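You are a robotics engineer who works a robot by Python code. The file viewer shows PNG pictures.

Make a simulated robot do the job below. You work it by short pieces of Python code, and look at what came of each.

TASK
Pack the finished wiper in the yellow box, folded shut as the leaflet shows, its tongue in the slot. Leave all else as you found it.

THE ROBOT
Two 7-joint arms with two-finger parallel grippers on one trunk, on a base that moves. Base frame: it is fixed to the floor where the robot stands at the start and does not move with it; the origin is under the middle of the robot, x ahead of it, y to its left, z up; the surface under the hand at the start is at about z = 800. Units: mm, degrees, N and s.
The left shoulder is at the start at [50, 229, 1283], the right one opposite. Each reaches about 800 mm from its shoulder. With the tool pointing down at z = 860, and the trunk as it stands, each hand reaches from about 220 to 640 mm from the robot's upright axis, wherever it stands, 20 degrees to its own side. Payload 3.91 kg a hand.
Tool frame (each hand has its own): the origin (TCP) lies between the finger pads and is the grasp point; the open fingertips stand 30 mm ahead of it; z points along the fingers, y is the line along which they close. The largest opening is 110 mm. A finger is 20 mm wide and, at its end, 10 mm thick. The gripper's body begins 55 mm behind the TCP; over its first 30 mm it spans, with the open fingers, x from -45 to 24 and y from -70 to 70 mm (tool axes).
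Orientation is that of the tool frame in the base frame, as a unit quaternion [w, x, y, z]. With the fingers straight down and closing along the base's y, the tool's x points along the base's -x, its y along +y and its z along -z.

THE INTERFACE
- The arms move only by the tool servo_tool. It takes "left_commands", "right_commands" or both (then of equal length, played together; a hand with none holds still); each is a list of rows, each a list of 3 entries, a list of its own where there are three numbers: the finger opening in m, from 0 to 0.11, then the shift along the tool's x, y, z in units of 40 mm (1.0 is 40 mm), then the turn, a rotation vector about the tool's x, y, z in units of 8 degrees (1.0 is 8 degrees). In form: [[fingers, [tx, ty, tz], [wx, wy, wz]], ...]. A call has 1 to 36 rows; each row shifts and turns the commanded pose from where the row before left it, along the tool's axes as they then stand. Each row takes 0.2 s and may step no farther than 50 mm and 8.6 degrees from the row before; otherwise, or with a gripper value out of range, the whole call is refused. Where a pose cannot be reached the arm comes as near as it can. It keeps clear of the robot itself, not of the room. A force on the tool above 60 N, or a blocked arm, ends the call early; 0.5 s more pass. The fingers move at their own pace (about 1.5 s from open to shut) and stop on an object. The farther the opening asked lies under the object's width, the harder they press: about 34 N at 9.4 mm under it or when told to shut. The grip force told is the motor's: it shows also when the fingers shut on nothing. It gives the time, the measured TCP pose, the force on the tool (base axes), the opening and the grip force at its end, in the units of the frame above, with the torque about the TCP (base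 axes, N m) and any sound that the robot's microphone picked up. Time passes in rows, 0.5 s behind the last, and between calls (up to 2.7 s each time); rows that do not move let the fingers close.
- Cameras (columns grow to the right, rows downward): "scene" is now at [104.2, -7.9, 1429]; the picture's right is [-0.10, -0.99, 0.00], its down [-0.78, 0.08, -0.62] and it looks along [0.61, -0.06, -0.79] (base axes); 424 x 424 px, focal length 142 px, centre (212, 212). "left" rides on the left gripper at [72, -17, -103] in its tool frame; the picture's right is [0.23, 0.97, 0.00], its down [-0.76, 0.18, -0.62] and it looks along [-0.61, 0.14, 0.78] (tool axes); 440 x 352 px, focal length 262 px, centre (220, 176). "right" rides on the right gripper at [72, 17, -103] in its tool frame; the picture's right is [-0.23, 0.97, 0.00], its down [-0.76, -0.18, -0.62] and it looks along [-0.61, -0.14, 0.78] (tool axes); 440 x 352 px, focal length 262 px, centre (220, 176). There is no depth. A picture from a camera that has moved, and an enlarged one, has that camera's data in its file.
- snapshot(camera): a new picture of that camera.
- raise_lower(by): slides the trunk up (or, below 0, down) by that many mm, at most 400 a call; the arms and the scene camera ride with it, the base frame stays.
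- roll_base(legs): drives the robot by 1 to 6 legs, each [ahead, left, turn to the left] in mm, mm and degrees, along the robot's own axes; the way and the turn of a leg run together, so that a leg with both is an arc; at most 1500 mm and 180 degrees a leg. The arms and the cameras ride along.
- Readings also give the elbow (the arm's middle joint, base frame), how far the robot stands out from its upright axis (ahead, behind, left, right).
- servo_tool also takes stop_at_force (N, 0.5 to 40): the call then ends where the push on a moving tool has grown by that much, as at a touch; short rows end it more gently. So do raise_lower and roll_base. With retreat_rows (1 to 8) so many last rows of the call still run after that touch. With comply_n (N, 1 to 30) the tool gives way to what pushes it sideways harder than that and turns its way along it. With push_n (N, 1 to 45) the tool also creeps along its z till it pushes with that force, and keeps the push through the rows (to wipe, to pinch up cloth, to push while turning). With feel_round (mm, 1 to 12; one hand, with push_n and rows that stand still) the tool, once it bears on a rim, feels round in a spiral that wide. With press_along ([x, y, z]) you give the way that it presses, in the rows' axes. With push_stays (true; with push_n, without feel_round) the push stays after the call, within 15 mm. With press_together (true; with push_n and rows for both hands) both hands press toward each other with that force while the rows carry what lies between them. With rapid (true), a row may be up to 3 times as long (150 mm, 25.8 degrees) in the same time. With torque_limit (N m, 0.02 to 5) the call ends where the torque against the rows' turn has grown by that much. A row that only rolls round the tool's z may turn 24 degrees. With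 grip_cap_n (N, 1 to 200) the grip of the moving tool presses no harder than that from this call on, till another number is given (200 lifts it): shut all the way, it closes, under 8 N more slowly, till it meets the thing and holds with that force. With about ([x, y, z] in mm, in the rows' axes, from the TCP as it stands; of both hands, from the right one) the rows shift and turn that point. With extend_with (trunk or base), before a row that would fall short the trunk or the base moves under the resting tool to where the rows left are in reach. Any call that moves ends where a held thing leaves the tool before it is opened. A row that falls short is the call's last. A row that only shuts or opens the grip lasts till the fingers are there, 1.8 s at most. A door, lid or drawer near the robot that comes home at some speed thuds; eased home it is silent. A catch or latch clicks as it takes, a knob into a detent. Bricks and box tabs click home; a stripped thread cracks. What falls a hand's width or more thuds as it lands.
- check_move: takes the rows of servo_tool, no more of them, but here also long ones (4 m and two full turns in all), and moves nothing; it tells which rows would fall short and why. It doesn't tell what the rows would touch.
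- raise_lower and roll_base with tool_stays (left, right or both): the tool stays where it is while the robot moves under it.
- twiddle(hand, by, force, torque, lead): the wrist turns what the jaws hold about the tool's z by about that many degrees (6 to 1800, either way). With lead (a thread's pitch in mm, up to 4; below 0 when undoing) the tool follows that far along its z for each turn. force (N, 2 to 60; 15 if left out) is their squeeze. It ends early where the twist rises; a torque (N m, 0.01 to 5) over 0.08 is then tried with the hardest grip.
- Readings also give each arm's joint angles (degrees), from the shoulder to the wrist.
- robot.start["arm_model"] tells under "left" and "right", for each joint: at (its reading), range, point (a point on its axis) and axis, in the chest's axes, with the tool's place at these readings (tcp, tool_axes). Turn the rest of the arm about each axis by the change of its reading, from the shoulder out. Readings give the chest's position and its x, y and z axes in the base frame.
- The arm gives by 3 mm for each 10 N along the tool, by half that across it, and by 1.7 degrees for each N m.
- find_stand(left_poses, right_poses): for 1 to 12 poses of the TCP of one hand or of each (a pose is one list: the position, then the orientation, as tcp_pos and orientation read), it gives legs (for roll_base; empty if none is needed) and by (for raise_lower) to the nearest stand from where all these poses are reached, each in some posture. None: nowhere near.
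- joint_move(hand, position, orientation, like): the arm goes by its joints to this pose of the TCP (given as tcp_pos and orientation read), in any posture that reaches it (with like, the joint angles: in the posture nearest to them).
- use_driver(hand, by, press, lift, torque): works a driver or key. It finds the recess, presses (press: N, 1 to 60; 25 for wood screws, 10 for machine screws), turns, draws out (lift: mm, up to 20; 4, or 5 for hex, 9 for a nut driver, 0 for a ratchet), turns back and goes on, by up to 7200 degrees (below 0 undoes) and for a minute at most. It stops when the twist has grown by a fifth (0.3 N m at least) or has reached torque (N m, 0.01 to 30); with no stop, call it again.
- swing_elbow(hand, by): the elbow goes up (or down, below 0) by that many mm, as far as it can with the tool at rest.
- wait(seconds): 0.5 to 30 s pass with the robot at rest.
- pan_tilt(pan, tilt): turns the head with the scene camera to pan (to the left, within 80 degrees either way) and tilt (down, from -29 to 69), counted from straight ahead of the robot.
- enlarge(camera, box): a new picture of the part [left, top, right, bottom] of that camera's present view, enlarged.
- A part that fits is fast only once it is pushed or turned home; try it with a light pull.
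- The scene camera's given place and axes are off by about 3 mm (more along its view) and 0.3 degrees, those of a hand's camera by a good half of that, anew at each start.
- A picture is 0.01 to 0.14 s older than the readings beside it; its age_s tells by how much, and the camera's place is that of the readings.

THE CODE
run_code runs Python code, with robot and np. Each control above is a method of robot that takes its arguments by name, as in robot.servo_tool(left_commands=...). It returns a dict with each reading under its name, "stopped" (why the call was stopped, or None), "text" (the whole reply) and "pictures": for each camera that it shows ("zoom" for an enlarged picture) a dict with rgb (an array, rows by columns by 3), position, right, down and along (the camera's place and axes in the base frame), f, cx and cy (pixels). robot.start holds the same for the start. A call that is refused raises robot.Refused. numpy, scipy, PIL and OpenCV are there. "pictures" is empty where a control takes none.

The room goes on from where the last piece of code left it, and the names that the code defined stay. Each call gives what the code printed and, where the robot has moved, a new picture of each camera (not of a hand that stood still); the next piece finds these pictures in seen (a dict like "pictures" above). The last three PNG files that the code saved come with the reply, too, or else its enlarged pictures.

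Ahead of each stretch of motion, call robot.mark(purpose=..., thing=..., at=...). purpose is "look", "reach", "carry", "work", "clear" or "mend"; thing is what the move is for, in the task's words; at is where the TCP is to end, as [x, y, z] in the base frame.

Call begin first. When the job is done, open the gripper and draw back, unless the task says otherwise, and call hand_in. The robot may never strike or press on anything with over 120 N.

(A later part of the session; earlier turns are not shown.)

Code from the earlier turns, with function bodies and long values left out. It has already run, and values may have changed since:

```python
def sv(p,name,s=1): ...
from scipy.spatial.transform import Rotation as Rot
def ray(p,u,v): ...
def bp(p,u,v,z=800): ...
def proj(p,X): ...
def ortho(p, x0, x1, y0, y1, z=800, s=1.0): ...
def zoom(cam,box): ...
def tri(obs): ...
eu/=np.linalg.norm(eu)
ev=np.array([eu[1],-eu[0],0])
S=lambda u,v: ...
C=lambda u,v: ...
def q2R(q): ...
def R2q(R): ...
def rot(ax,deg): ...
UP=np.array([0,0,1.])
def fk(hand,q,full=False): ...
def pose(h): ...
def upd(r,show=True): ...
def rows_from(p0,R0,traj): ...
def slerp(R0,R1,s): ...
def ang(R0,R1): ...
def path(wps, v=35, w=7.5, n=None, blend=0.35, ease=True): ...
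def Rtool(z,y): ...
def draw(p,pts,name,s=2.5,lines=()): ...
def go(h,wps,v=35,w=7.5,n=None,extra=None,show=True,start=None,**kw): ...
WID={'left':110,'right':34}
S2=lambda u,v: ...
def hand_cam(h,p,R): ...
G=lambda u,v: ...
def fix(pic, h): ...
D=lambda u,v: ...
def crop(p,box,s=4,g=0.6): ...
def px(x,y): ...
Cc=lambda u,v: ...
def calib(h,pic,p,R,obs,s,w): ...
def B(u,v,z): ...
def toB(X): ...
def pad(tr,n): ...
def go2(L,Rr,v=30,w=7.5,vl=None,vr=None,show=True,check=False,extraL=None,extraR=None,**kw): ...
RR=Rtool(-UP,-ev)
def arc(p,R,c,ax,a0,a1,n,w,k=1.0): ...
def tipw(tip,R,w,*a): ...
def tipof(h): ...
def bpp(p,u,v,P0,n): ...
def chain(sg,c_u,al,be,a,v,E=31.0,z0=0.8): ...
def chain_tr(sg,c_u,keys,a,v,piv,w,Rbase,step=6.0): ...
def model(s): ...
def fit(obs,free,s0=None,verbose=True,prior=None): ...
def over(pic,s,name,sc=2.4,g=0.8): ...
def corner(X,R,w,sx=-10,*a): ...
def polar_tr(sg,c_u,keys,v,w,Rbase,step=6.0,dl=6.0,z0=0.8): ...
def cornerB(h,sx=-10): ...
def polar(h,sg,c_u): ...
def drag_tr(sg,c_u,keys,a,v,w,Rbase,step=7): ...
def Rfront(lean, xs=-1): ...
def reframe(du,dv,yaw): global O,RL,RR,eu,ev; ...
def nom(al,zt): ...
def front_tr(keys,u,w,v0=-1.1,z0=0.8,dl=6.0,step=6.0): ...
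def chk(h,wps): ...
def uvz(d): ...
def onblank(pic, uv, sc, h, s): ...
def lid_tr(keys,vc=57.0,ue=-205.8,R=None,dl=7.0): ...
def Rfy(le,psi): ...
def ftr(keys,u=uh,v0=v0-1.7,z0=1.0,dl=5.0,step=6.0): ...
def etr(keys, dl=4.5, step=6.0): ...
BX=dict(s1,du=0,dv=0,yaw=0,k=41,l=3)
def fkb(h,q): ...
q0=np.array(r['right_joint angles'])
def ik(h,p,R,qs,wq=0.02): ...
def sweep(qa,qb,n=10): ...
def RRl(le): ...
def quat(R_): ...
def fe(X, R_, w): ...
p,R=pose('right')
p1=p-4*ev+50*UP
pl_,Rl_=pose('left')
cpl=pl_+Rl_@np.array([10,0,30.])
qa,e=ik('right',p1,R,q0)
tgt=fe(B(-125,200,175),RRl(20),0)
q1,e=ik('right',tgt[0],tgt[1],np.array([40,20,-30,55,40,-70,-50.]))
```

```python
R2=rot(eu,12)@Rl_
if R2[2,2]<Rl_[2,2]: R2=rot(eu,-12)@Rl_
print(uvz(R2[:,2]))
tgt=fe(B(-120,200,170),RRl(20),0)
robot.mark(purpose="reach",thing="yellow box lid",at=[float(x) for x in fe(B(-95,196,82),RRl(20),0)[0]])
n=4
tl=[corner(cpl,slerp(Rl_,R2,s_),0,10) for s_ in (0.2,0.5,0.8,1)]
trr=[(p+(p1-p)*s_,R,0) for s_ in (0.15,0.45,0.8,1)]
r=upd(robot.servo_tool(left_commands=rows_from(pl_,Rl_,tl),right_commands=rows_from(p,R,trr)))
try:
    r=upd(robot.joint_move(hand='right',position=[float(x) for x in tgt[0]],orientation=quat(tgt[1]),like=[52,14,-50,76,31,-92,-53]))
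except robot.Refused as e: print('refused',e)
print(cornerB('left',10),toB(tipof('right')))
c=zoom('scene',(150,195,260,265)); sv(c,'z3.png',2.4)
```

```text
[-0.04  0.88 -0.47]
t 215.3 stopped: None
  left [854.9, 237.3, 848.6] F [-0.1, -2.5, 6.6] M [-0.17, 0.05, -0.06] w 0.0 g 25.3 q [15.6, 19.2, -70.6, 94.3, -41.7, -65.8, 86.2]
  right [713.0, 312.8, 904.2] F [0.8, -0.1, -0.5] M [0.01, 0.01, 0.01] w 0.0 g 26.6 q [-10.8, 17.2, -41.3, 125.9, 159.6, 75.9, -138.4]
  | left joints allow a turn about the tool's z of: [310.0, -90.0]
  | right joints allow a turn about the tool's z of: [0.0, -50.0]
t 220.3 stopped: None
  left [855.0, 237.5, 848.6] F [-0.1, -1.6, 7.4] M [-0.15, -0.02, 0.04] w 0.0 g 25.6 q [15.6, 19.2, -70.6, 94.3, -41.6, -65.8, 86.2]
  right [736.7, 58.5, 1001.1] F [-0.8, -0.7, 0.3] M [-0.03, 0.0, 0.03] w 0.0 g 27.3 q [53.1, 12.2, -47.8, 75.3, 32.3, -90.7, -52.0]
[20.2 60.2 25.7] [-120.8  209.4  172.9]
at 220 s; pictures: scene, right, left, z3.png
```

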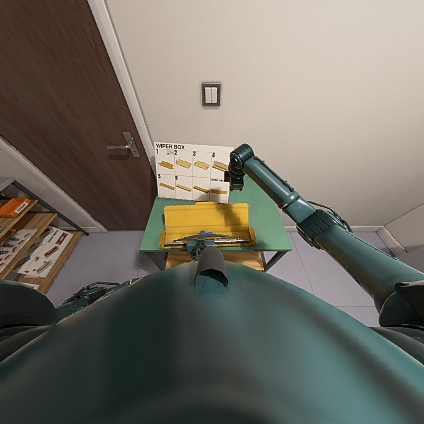

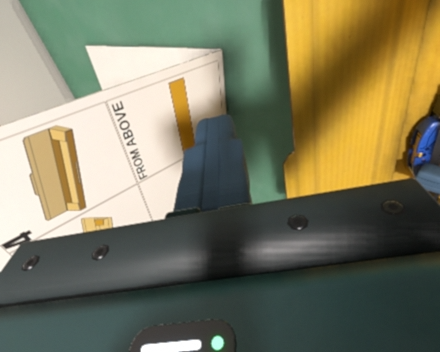

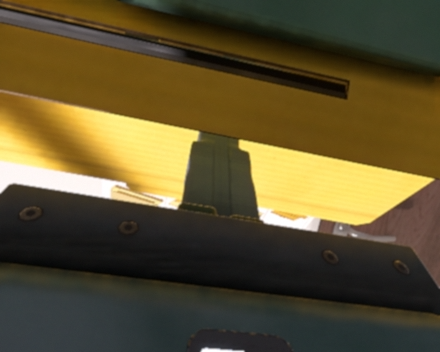

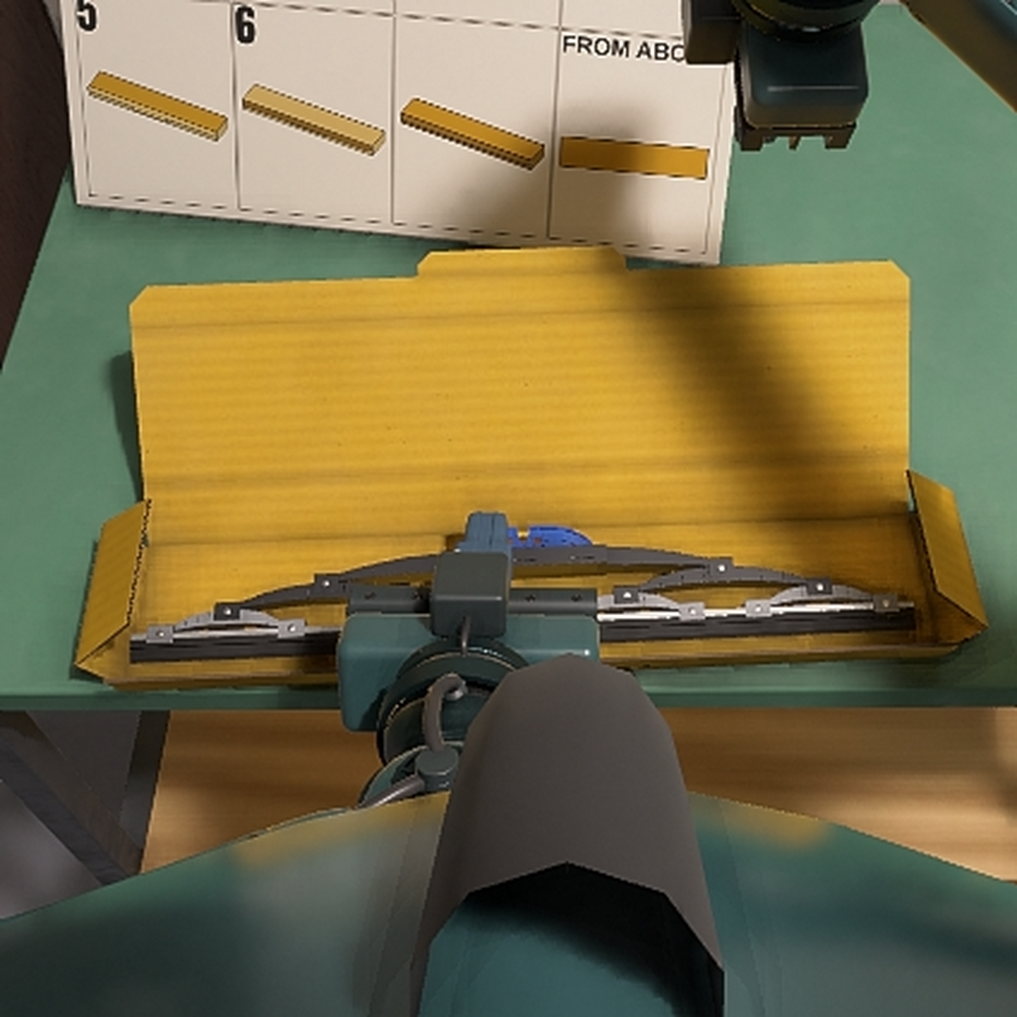

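```python
pr=fix(robot.snapshot(camera="right")['pictures']['right'],'right'); over(pr,BX,'c.png')
def lidpt(k,ab,a,n=0.75):
    c_=lambda x:np.cos(np.radians(x)); s_=lambda x:np.sin(np.radians(x))
    return np.array([79.6+36.2*c_(k)+a*c_(ab)+n*s_(ab), 1.0+36.2*s_(k)+a*s_(ab)-n*c_(ab)])
def lidpose(k,ab,a,e,le,u,w,dv=0,dz=0):
    X=lidpt(k,ab,a)+e*np.array([np.sin(np.radians(le)),-np.cos(np.radians(le))])
    return fe(B(u,X[0]+dv,X[1]+dz),RRl(le),w)
def lid_sweep(keys,dl=11.0):
    out=[]
    for k0,k1 in zip(keys[:-1],keys[1:]):
        k0=np.array(k0,float);k1=np.array(k1,float)
        n=int(np.ceil(max(np.linalg.norm(lidpose(*k0)[0]-lidpose(*k1)[0])/dl,abs(k1[4]-k0[4])/6)))
        out+=[lidpose(*(k0+s*(k1-k0))) for s in np.linspace(0,1,n+1)[1:]]
    return out
keys=[(41,44,106,14,20,-100,0),(53,70,106,14,12,-96,0),(61,92,106,14,2,-92,0),(64,104,86,0,0,-88,5),(67,122,58,0,-3,-86,25)]
S=lid_sweep(keys,dl=13)
p0=lidpose(*keys[0])
W=[(p0[0]+50*UP+11*ev-8*eu,p0[1],0),(p0[0]+6*UP+8*ev,p0[1],0,0.7),(p0[0]+1*ev,p0[1],0,0.4)]
p,R=pose('right'); tr0=path([(p,R,0)]+W,v=30)
print(len(tr0),len(S),chk('right',tr0+S))
```

```text
7 14 every row is in reach
at 220 s; pictures: scene, c.png
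```

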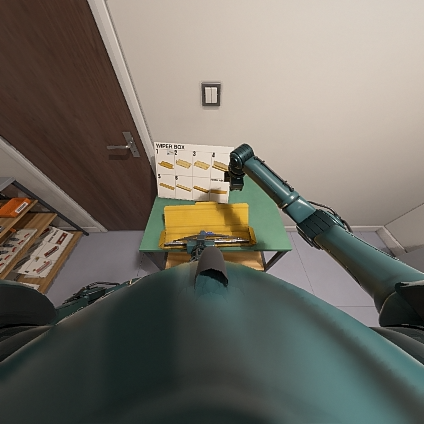

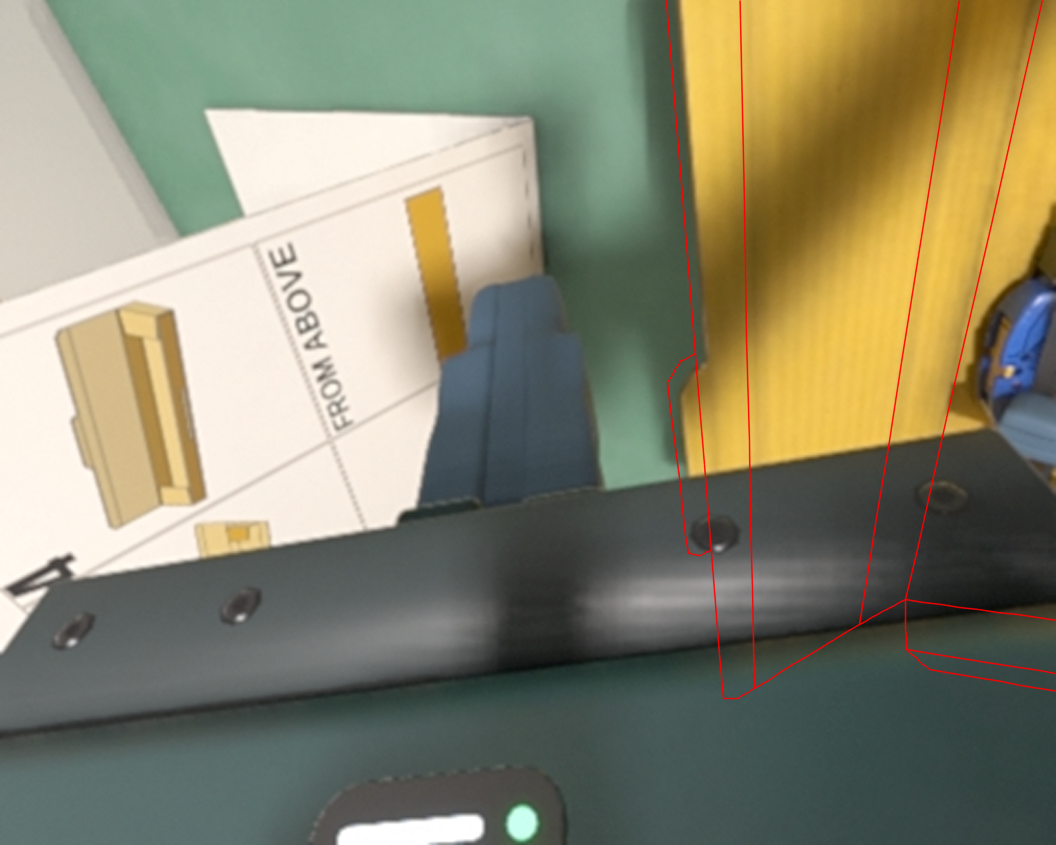

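```python
dn=[float(x) for x in pose('left')[1].T@(-UP)]
robot.mark(purpose="work",thing="yellow box (fold the lid over)",at=[float(x) for x in S[-1][0]])
r=upd(robot.servo_tool(left_commands=[[0,[0,0,0],[0,0,0]]]*3,push_n=18,press_along=dn,push_stays=True),False)
p,R=pose('right')
r=upd(robot.servo_tool(right_commands=rows_from(p,R,tr0+S))); WID['right']=25
def feB(h='right'):
    p_,R_=pose(h); return toB(p_+R_@np.array([0,LAST[h+'_width']/2+10 if 'LAST' in globals() else r[h+'_width']/2+10,30.]))
print(cornerB('left',10),feB(),lidpt(67,122,58))
c=zoom('scene',(150,195,260,265)); sv(c,'z3.png',2.4)
pr=fix(robot.snapshot(camera="right")['pictures']['right'],'right'); over(pr,dict(BX,k=67,l=55),'c.png')
```

```text
t 226.8 stopped: None
  left [857.2, 236.6, 835.5] F [3.1, 0.9, 17.6] M [-0.02, 0.0, 0.03] w 0.0 g 26.0 q [15.1, 18.4, -70.7, 91.1, -43.6, -64.4, 88.3]
  right [755.0, 174.8, 912.5] F [-0.2, -0.4, 0.0] M [-0.03, 0.03, 0.02] w 24.6 g 0.0 q [43.0, 9.0, -49.8, 76.3, 38.9, -102.1, -47.2]
  | right joints allow a turn about the tool's z of: [200.0, -140.0]
[22.4 61.6 12.8] [-86.6  62.8  83.6] [63.6451856  83.90650472]
at 227 s; pictures: scene, right, left, z3.png, c.png
```

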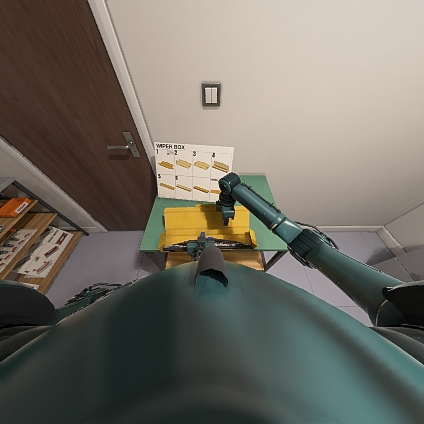

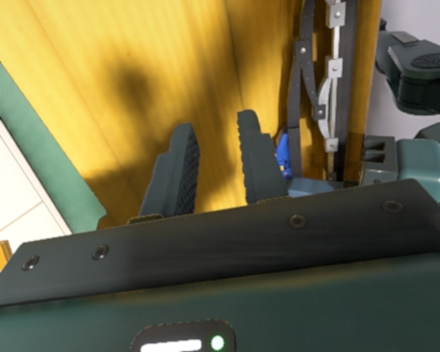

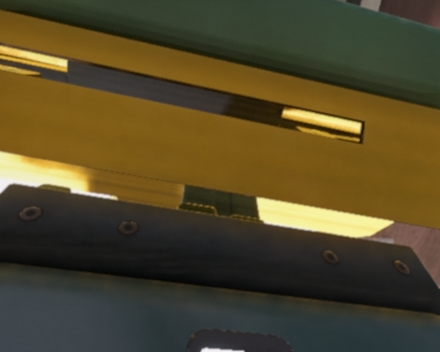

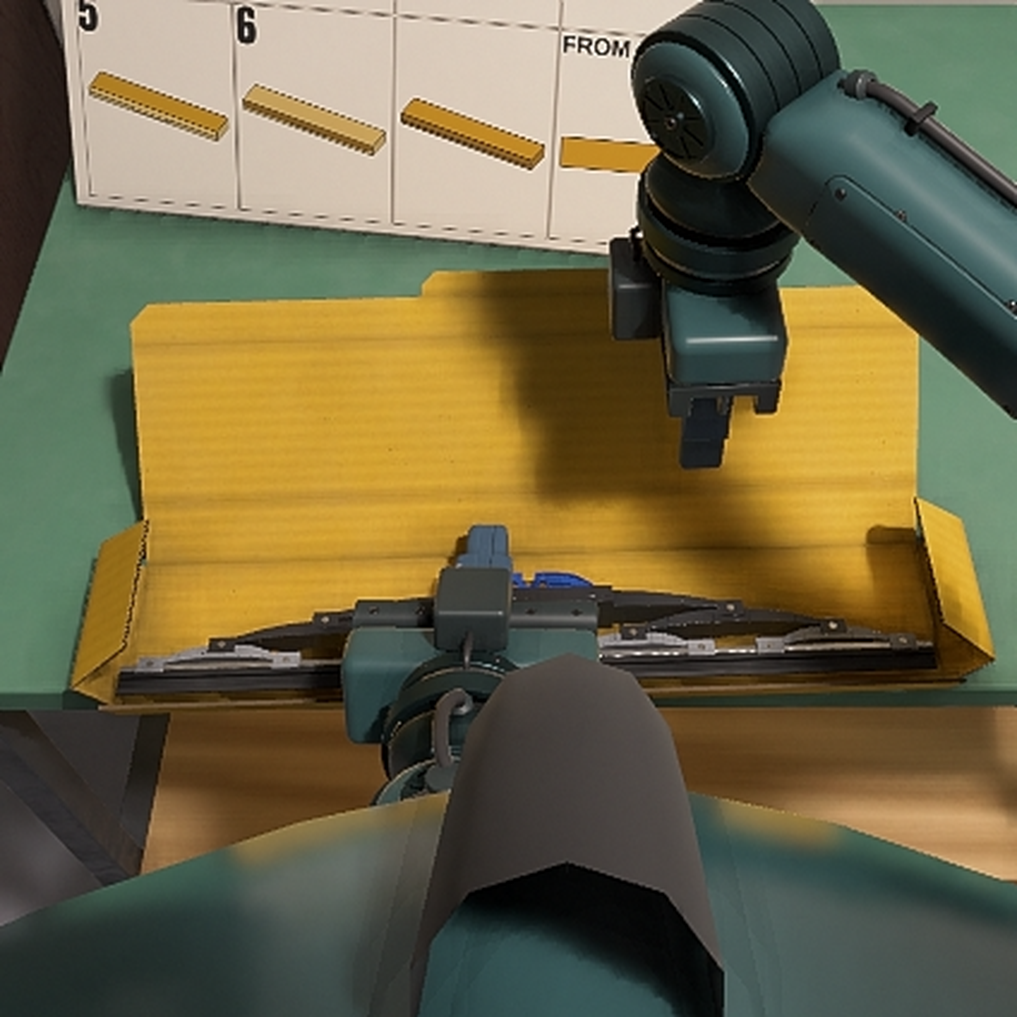

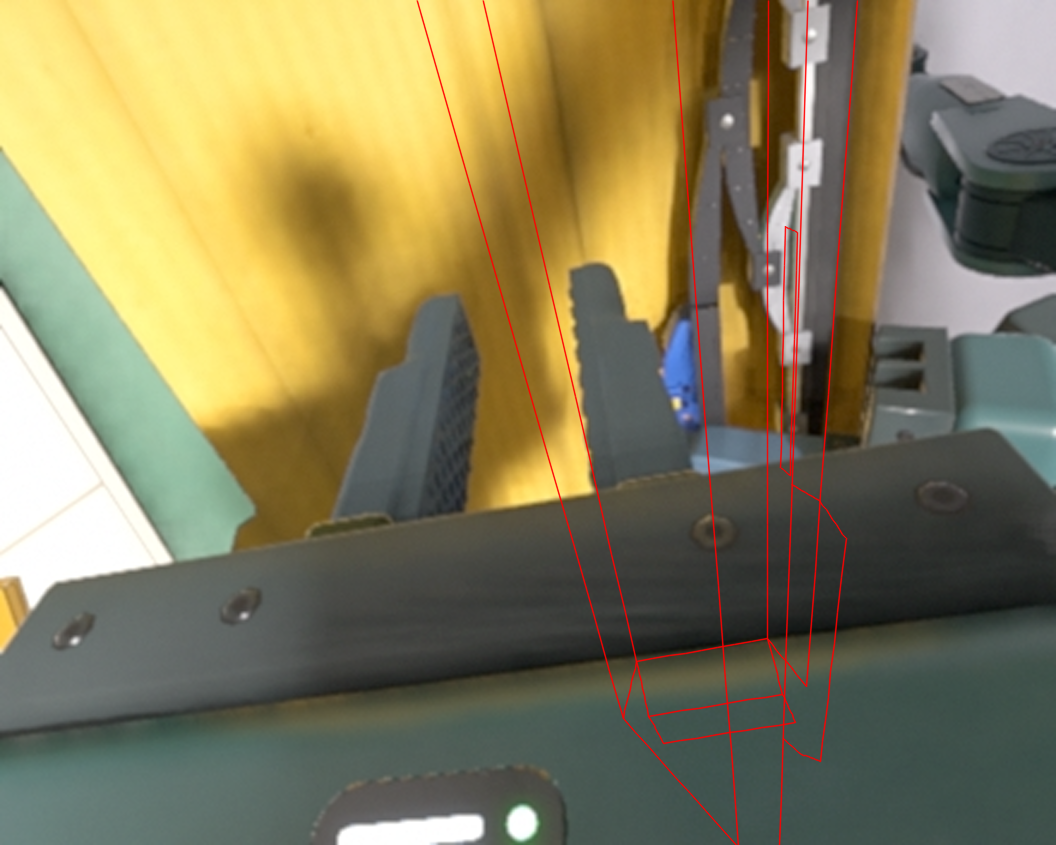

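```python
obs=[(c,2.4,{'P0L':(131,323),'P1L':(146,305),'T0L':(422,296),'EfL':(70,692),'EfR':(995,659),'DbL':(146,521),'DbR':(917,498),'EbR':(961,521),'EbL':(101,543),'FL':(100,705),'FR':(967,679),'LL':(133,345),'KL':(143,503),'KR':(917,481)})]
s1=fit(obs,['du','dv','yaw','k','l','f','eL','dL','eR','dR'])
s2=dict(s1); s2['dv']+=3.3; s2['du']+=1
over(pr,s2,'c.png')
zr=fix(zoom('right',(250,90,400,210)),'right'); sv(zr,'z1.png',2.2)
pl=fix(robot.snapshot(camera="left")['pictures']['left'],'left'); over(pl,s2,'b.png')
```

```text
{'du': -1.1, 'dv': -17.8, 'yaw': 0.8, 'k': 48.8, 'l': -2.1, 'f': 70.7, 'eL': 54.2, 'dL': 81.1, 'eR': 54.3, 'dR': 78.8} res mm [-0.5  0.   1.3 -0.9 -0.5  0.2  0.1 -1.2  0.1  0.8 -0.   0.1 -0.  -0.
 -0.2 -0.2  0.   1.2 -0.2  0.3 -0.  -0.3 -0.7  1.   0.  -0.5  0.7 -0.4]
at 227 s; pictures: c.png, z1.png, b.png
```

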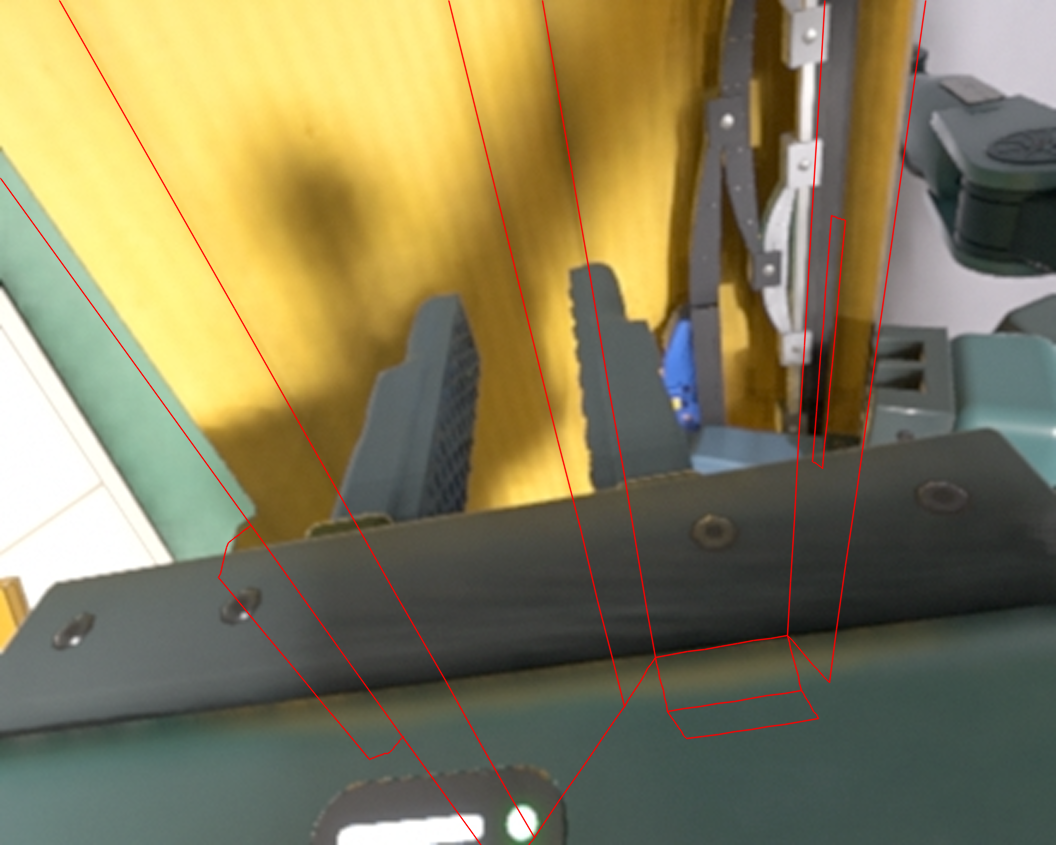

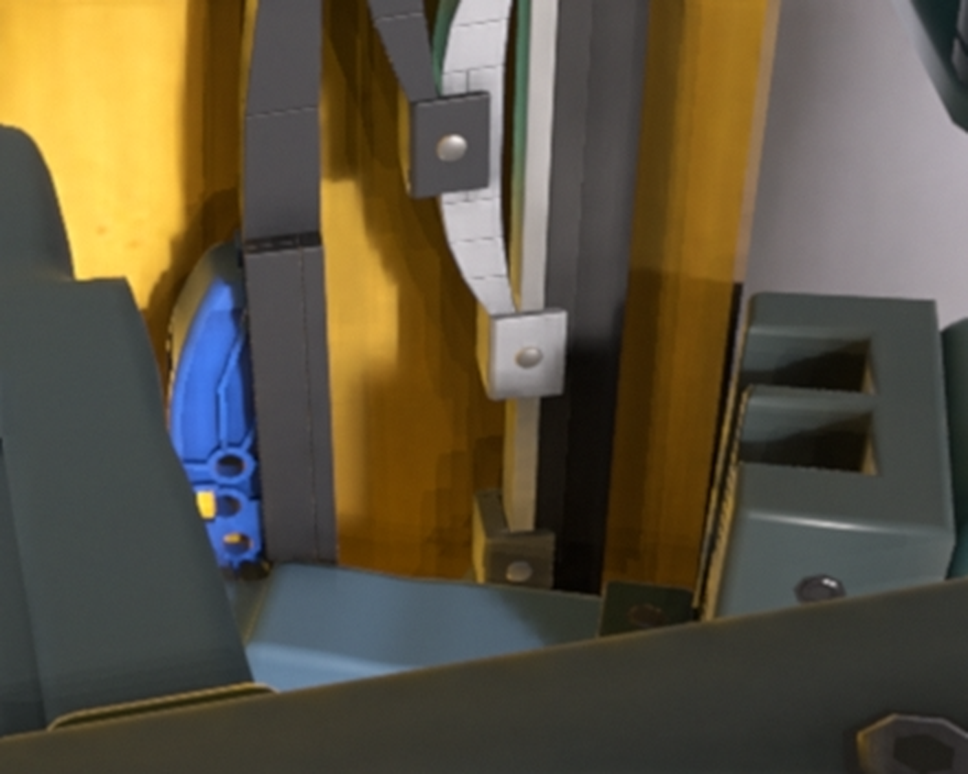

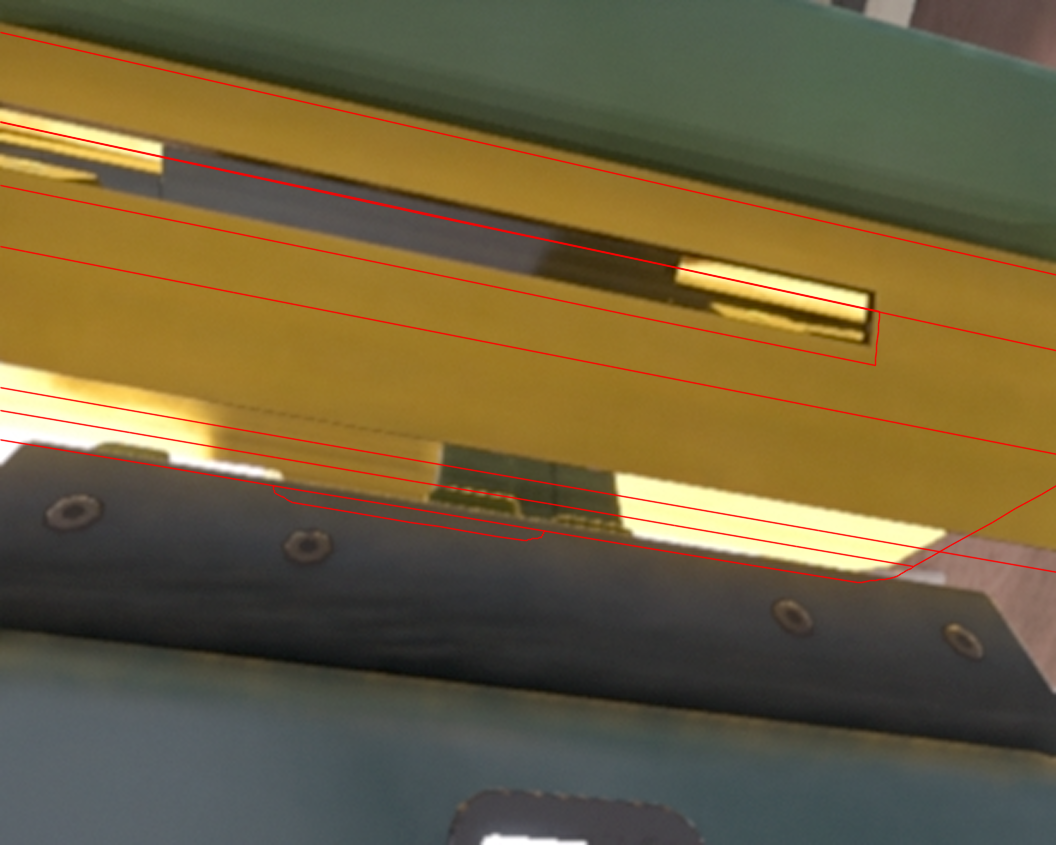

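```python
def sfix(pic):
    q=dict(pic); q['position']=np.array(pic['position'])+1*eu+3.3*ev; return q
cs=sfix(c)
o2=[(cs,2.4,obs[0][2]),(pr,2.4,{'T0R':(253,515)})]
s3=fit(o2,['du','dv','yaw','k','l','p','f','eL','dL','eR','dR'],s0=s2)
over(pr,s3,'c.png')
M=model(s3); print({k:toB(M[k]) for k in ('BfL','BfR','KR','LR','P1R','P1L','T0R','T2R')})
for z in (95,100,105,110): print(z,toB(bp(pr,253/2.4,515/2.4,800+z)),toB(bp(pr,1/2.4,150/2.4,800+z)),toB(bp(cs,422/2.4,296/2.4,800+z)),toB(bp(cs,850/2.4,287/2.4,800+z)))
```

```text
{'du': 0.1, 'dv': -14.5, 'yaw': 0.8, 'k': 49.2, 'l': -6.5, 'p': 15.7, 'f': 70.7, 'eL': 54.8, 'dL': 80.4, 'eR': 53.8, 'dR': 79.3} res mm [ 0.1  0.2  1.4 -0.3 -0.7  0.8  0.1 -1.2  0.1  0.8 -0.   0.1  0.   0.
 -0.3 -0.2  0.   1.3 -0.4  0.4 -0.2 -0.4  0.8  0.4 -0.3 -0.3  0.5 -0.4
 -0.4  1.8]
{'BfL': array([206.6, -11.8,   1.2]), 'BfR': array([-206.4,  -17.2,    1.2]), 'KR': array([-207.7,   86. ,   28.6]), 'LR': array([-208.5,  147.2,   85. ]), 'P1R': array([-198.4,  159.2,  104.2]), 'P1L': array([194. , 164.4, 104.2]), 'T0R': array([-57.6, 161.1, 104.2]), 'T2R': array([-51.3, 167.7, 114.8])}
95 [-52.  166.6  95. ] [-145.3  164.4   95. ] [ 53.6 171.4  95. ] [-174.4  167.1   95. ]
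100 [-56.2 162.7 100. ] [-145.7  160.6  100. ] [ 53.  167.2 100. ] [-172.8  162.9  100. ]
105 [-60.5 158.9 105. ] [-146.   156.9  105. ] [ 52.4 162.9 105. ] [-171.2  158.7  105. ]
110 [-64.7 155.  110. ] [-146.4  153.1  110. ] [ 51.9 158.7 110. ] [-169.6  154.5  110. ]
at 227 s; pictures: c.png
```

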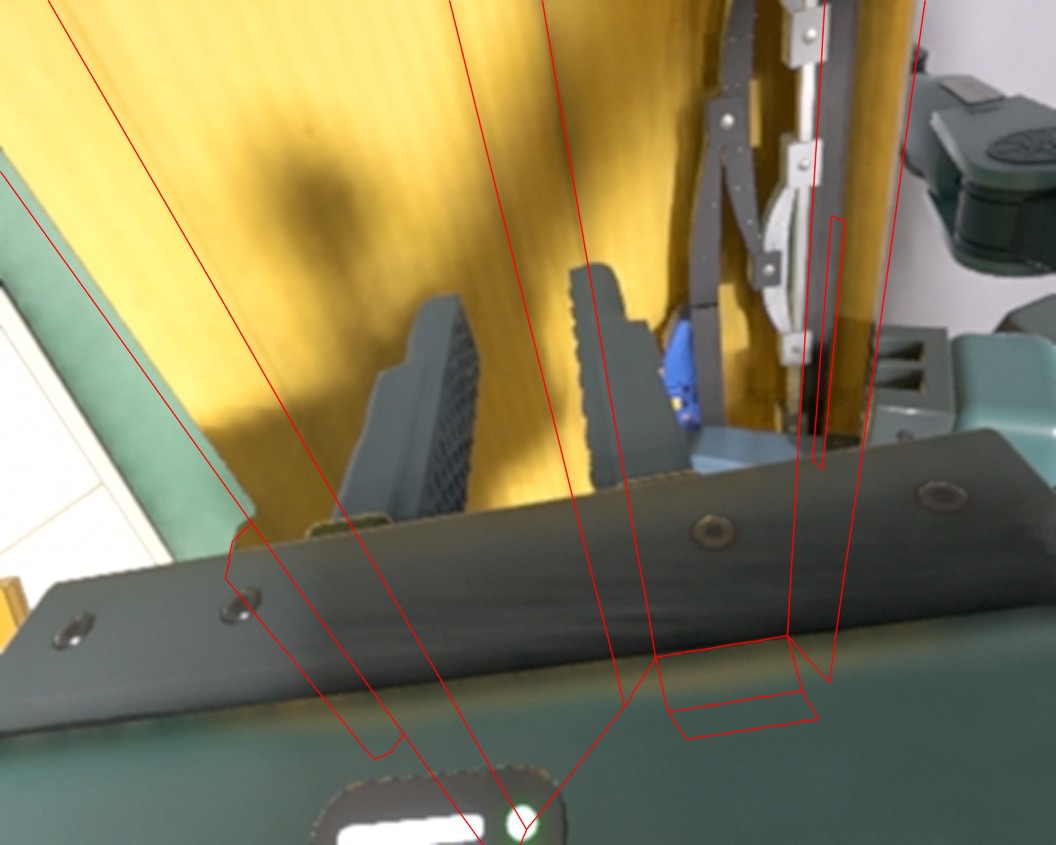

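```python
DV=-15.7
keys=[(44,47,106,18,20,-96,0,DV,0),(54,70,106,18,12,-94,0,DV,0),(61,92,106,17,2,-92,0,DV,0)]
S=lid_sweep(keys,dl=12)
p0=lidpose(*keys[0])
W=[fe(B(-90,108,130),RRl(8),5),fe(B(-94,168,131),RRl(18),0),(p0[0]+10*UP+7*ev,p0[1],0,0.7),(p0[0]+0.5*ev,p0[1],0,0.4)]
p,R=pose('right'); tr0=path([(p,R,25)]+W,v=30)
for q in tr0: print(toB(q[0]+q[1]@np.array([0,q[2]/2+10,30.])),end=' ')
t=chk('right',tr0+S); print(len(tr0),len(S),t)
if 'every row' in t:
    robot.mark(purpose="mend",thing="yellow box lid (hook it again and fold it over)",at=[float(x) for x in S[-1][0]])
    r=upd(robot.servo_tool(right_commands=rows_from(p,R,tr0+S))); WID['right']=0
    print(cornerB('left',10),feB(),lidpt(61,92,106-17)+[DV,0])
    c=zoom('scene',(150,195,260,265)); sv(c,'z3.png',2.4)
    pr=fix(robot.snapshot(camera="right")['pictures']['right'],'right'); over(pr,dict(s3,k=61,l=31,p=0),'c.png')
```

```text
[-87.   68.4  89.3] [-88.1  83.2 104.1] [-89.9 107.2 121.1] [-91.8 135.4 129.5] [-93.7 159.3 125.2] [-95.  171.7 112.4] [-95.7 172.7  97.2] [-96.  171.   88.7] [-96.  169.4  86.2] 9 8 every row is in reach
t 230.7 stopped: None
  left [857.1, 236.6, 835.4] F [2.8, 1.6, 17.9] M [-0.01, 0.03, -0.03] w 0.0 g 25.8 q [15.1, 18.4, -70.7, 91.1, -43.6, -64.4, 88.3]
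  right [750.4, 172.1, 951.6] F [-1.3, -1.1, -0.6] M [-0.02, 0.02, -0.01] w 0.0 g 26.8 q [43.6, 11.9, -48.6, 85.6, 38.6, -105.0, -44.7]
  | right joints allow a turn about the tool's z of: [180.0, -140.0]
[22.3 61.6 12.7] [-91.3  79.8 121.2] [ 79.09359617 121.63319163]
at 231 s; pictures: scene, right, z3.png, c.png
```

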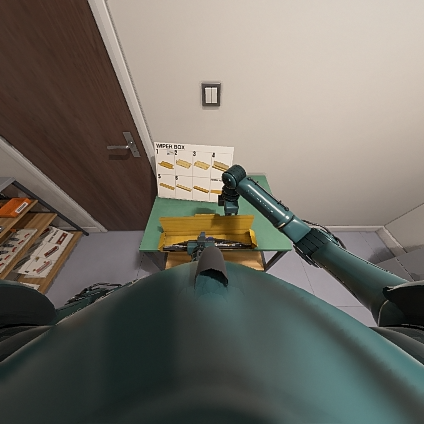

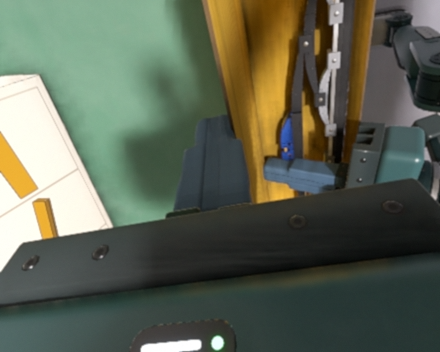

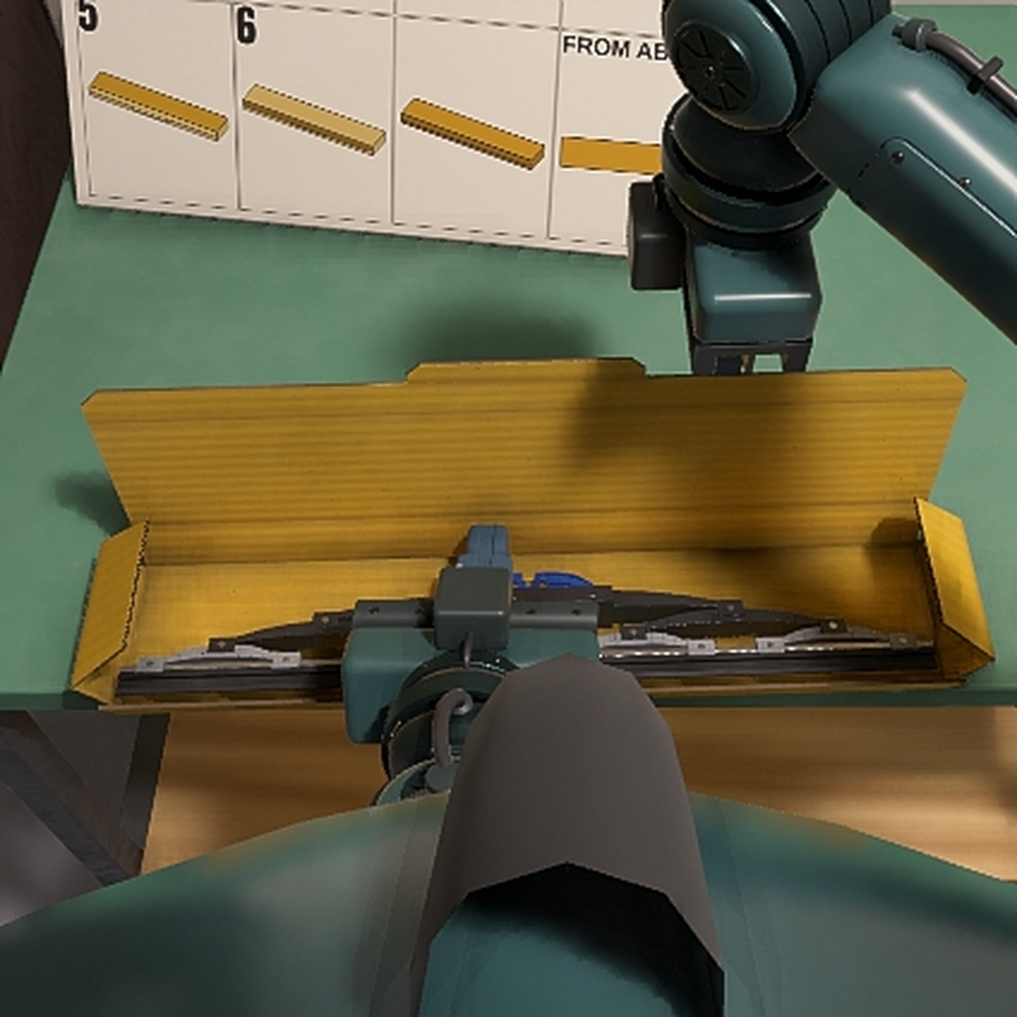

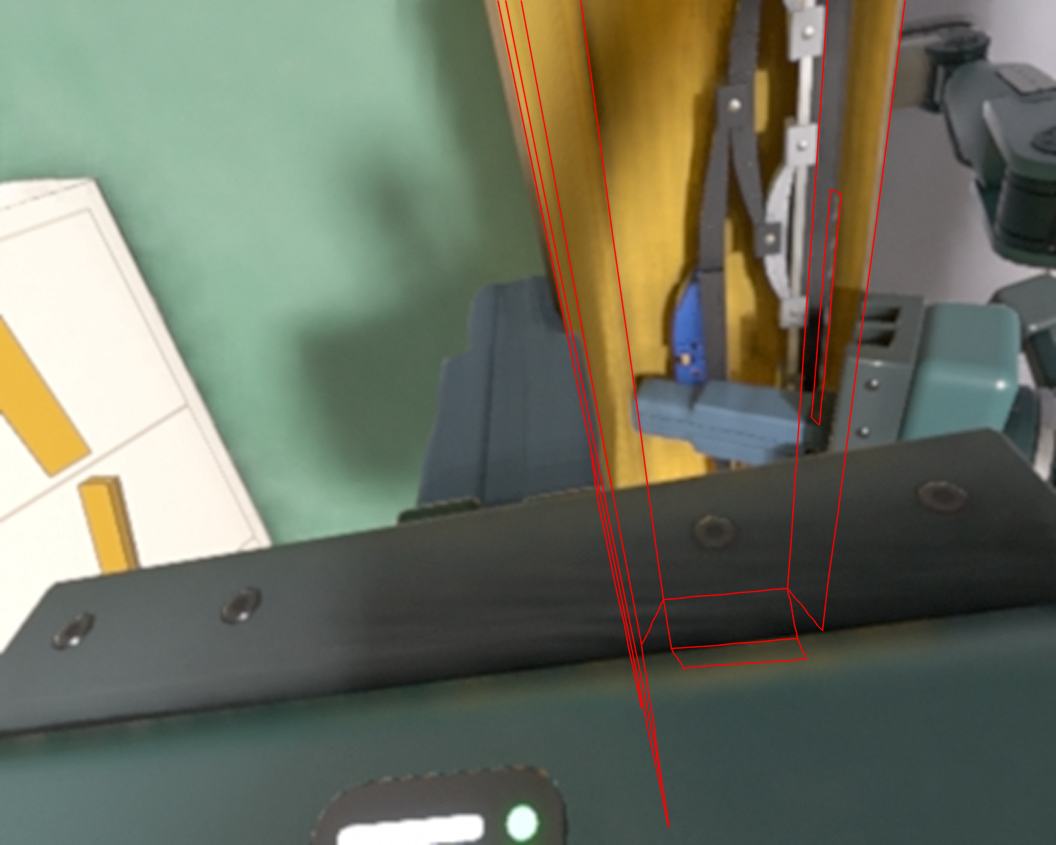

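```python
cs=sfix(c)
s4=fit([(cs,2.4,{'P0L':(81,406),'P1L':(93,393),'P0R':(967,380),'P1R':(952,368),'T0L':(406,382),'T0R':(646,376),'KL':(128,524),'KR':(930,500)})],['k','l'],s0=dict(s3,k=65,l=27,p=0))
k_=s4['k']; ab_=s4['k']+s4['l']
keys2=[keys[-1],(67,104,82,0,0,-89,6,DV,0),(68,119,56,0,-3,-86,24,DV,0)]
S2=lid_sweep(keys2,dl=10)
for q in S2: print(toB(q[0]+q[1]@np.array([0,q[2]/2+10,30.])),end=' ')
t=chk('right',S2); print(len(S2),t)
robot.mark(purpose="work",thing="yellow box (fold the lid over)",at=[float(x) for x in S2[-1][0]])
r=upd(robot.servo_tool(right_commands=rows_from(S[-1][0],S[-1][1],S2+[S2[-1]]*2))); WID['right']=24
print(cornerB('left',10),feB(),lidpt(68,119,56)+[DV,0])
c=zoom('scene',(150,195,260,265)); sv(c,'z3.png',2.4)
pr=fix(robot.snapshot(camera="right")['pictures']['right'],'right'); over(pr,dict(s3,k=68,l=51,p=0),'c.png')
```

```text
{'k': 81.4, 'l': 4.3} res mm [-0.3 -0.1  1.8 -0.9  0.5  0.8 -0.5  0.1 -0.   0.4  0.5  0.1  2.2  0.2
 -1.   0.7]
[-90.5  67.6 118.2] [-89.   58.9 114.1] [-88.2  55.6 106.5] [-87.5  53.2  98.9] [-86.8  51.6  91.4] [-86.   51.   83.9] 6 every row is in reach
t 232.5 stopped: None
  left [857.1, 236.6, 835.4] F [3.3, 1.6, 17.6] M [-0.06, 0.0, 0.03] w 0.0 g 25.6 q [15.1, 18.3, -70.7, 91.1, -43.7, -64.4, 88.4]
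  right [754.8, 185.5, 914.7] F [-0.4, -2.0, 5.6] M [0.02, 0.04, 0.0] w 24.0 g 0.0 q [41.6, 10.3, -49.7, 79.9, 39.4, -103.0, -46.0]
  | right joints allow a turn about the tool's z of: [170.0, -140.0]
[22.3 61.6 12.7] [-85.   52.5  85.8] [50.96738473 83.90636635]
at 233 s; pictures: scene, right, z3.png, c.png
```

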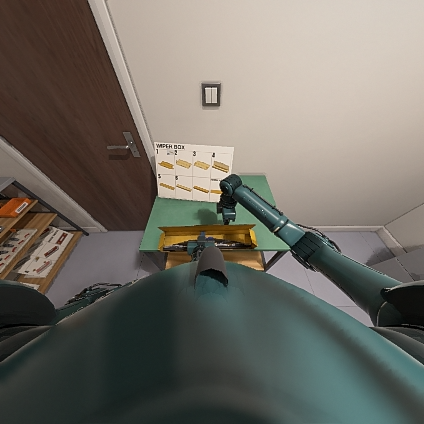

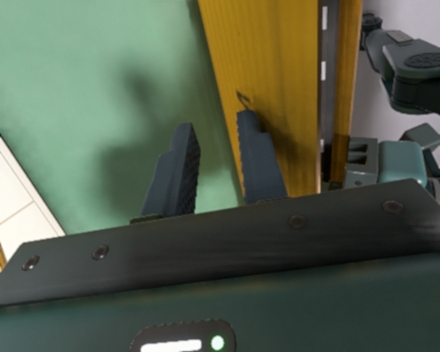

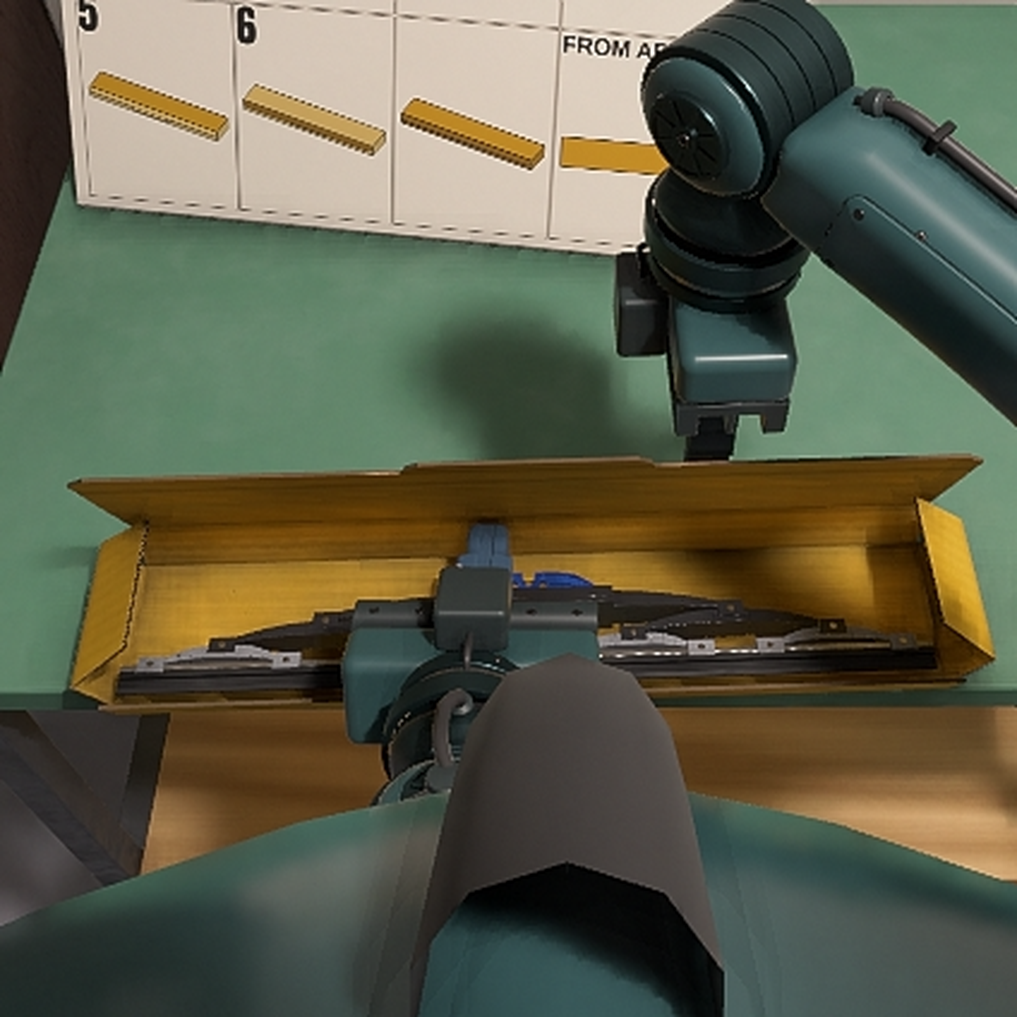

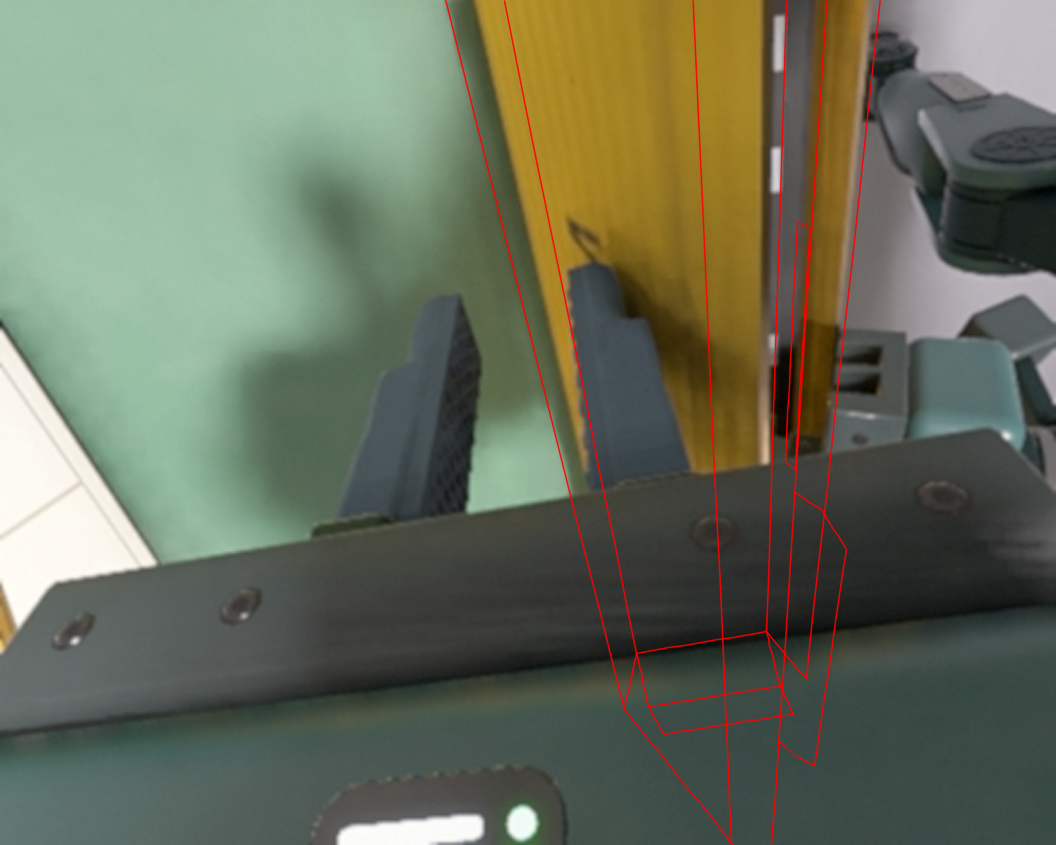

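```python
cs=sfix(c)
s4=fit([(cs,2.4,{'P0L':(68,485),'P1L':(80,479),'P0R':(984,461),'P1R':(972,455),'T0L':(402,469),'T0R':(655,463),'KL':(131,526),'KR':(930,501)})],['k','l'],s0=dict(s3,k=78,l=32,p=0))
pl_,Rl_=pose('left')
for le in (55,62,70):
    for v in (-50,-62,-75,-90):
        print(le,v,chk('left',[corner(B(20,20,60),Rl_,0),corner(B(10,-25,65),Rfront((le+62)/2),0),corner(B(10,v,62),Rfront(le),0),corner(B(10,v,30),Rfront(le),0)])[:120])
for v in (50,80,100,120):
    print('hold',v,chk('right',[tipw(B(-86,60,70),RRl(-4),30),tipw(B(-86,42,39),RRl(-7),30),tipw(B(-86,v,39),RRl(-7),30),tipw(B(-86,v,20),RRl(-7),30)])[:150])
```

```text
{'k': 82.7, 'l': 26.7} res mm [-0.7  0.1  0.9  0.2  0.4 -0.8 -1.4 -0.2  0.5  0.7 -0.7  0.2  0.6 -0.1
 -0.8  0.9]
55 -50 every row is in reach
55 -62 left hand would fall short: row 3, 4 (row 3: the arm would meet the robot's body; short by 7.0 mm and 1.0 degrees; no cl
55 -75 left hand would fall short: row 3, 4 (row 3: the arm would meet the robot's body; short by 21.0 mm and 2.0 degrees; no c
55 -90 left hand would fall short: row 3, 4 (row 3: the arm would meet the robot's body; short by 38.0 mm and 2.0 degrees; no c
62 -50 left hand would fall short: row 3, 4 (row 3: the arm would meet the robot's body; short by 6.0 mm and 0.0 degrees; no cl
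62 -62 left hand would fall short: row 3, 4 (row 3: the arm would meet the robot's body; short by 18.0 mm and 0.0 degrees; no c
62 -75 left hand would fall short: row 3, 4 (row 3: the arm would meet the robot's body; short by 28.0 mm and 0.0 degrees; no c
62 -90 left hand would fall short: row 3, 4 (row 3: the arm would meet the robot's body; short by 43.0 mm and 0.0 degrees; no c
70 -50 left hand would fall short: row 3, 4 (row 3: the arm would meet the robot's body; short by 15.0 mm and 2.0 degrees; no c
70 -62 left hand would fall short: row 3, 4 (row 3: the arm would meet the robot's body; short by 25.0 mm and 3.0 degrees; no c
70 -75 left hand would fall short: row 3, 4 (row 3: the arm would meet the robot's body; short by 39.0 mm and 3.0 degrees; no c
70 -90 left hand would fall short: row 3, 4 (row 3: the arm would meet the robot's body; short by 53.0 mm and 3.0 degrees; no c
hold 50 every row is in reach
hold 80 every row is in reach
hold 100 every row is in reach
hold 120 every row is in reach
at 233 s; pictures: scene
```

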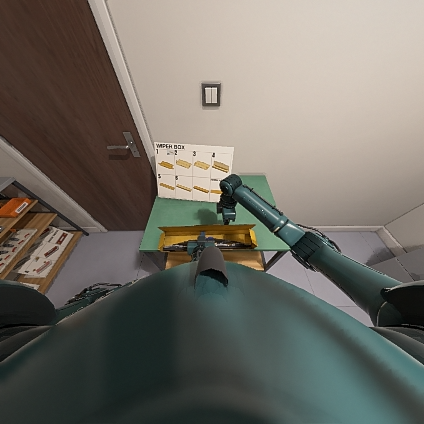

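```python
pl_,Rl_=pose('left'); off=9.5*UP  # commanded pose lies about 9.5 mm deeper
cp=pl_+Rl_@np.array([10,0,30.])
Lw=[corner(cp+5*UP-2*ev,Rl_,0,10,0.55),corner(cp+24*UP-24*ev,Rl_,0,10,0.8),corner(B(14,-15,66),Rfront(58),0,10),corner(B(8,-43,103),Rfront(54),0)]
st=(pl_-off,Rl_,0)
tl=path([st]+Lw,v=24)
keys3=[keys2[-1],(75,121,50,0,-3,-86,26,DV,-1.5),(69,132,49,0,-4,-86,29,DV,-2),(69,146,49,0,-5,-86,31,DV,-2)]
S3=lid_sweep(keys3,dl=6)
for q in S3: print(toB(q[0]+q[1]@np.array([0,q[2]/2+10,30.])),end=' ')
print()
for q in tl: print(toB(q[0]+q[1]@np.array([10,0,30.])),end=' ')
nw=len(tl)-3
trr=[S2[-1]]*nw+S3+[S3[-1]]*2; tl=pad(tl,len(trr))
a=dict(left_commands=rows_from(st[0],st[1],tl),right_commands=rows_from(S2[-1][0],S2[-1][1],trr))
t=robot.check_move(**a)['text']; print(len(trr),t)
if 'every row' in t:
    robot.mark(purpose="work",thing="yellow box (fold the lid over)",at=[float(x) for x in S3[-1][0]])
    r=upd(robot.servo_tool(**a)); WID['right']=31
    print(cornerB('left'),feB(),lidpt(69,146,49)+[DV,0])
    c=zoom('scene',(150,195,260,265)); sv(c,'z3.png',2.4)
    pr=fix(robot.snapshot(camera="right")['pictures']['right'],'right'); over(pr,dict(s3,k=69,l=77,p=0),'c.png')
    pl=fix(robot.snapshot(camera="left")['pictures']['left'],'left'); over(pl,dict(s3,k=69,l=77,p=0),'b.png')
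```

```text
[-86.   49.5  80.9] [-86.   48.2  77.7] [-86.   46.2  73.9] [-86.   44.6  69.7] [-86.   40.4  65.5] [-86.   36.7  60.8] 
[22.3 61.1  6.8] [22.3 56.9 16.1] [22.1 46.2 28.7] [20.7 29.  40.9] [17.8  8.9 52.6] [ 14.5 -12.1  64.2] [ 11.2 -33.4  75.6] [  8.9 -48.8  83.7] [  8.  -54.8  86.8] 14 every row is in reach
t 236.5 stopped: None
  left [826.4, 348.5, 914.4] F [-0.4, -0.3, 0.0] M [-0.07, 0.03, 0.01] w 0.0 g 25.1 q [11.8, 19.2, -79.2, 117.8, -37.7, -92.2, 78.4]
  right [753.0, 194.2, 889.7] F [-0.1, 0.9, -0.1] M [0.03, -0.01, 0.02] w 30.8 g 0.1 q [39.7, 10.1, -50.6, 78.0, 39.2, -101.5, -46.3]
  | left joints allow a turn about the tool's z of: [330.0, 0.0]
  | right joints allow a turn about the tool's z of: [160.0, -140.0]
  | heard: thud
[  8.4 -45.5 104.6] [-85.7  39.2  62. ] [36.6694734  62.81784189]
at 236 s; pictures: scene, right, left, z3.png, c.png, b.png
```

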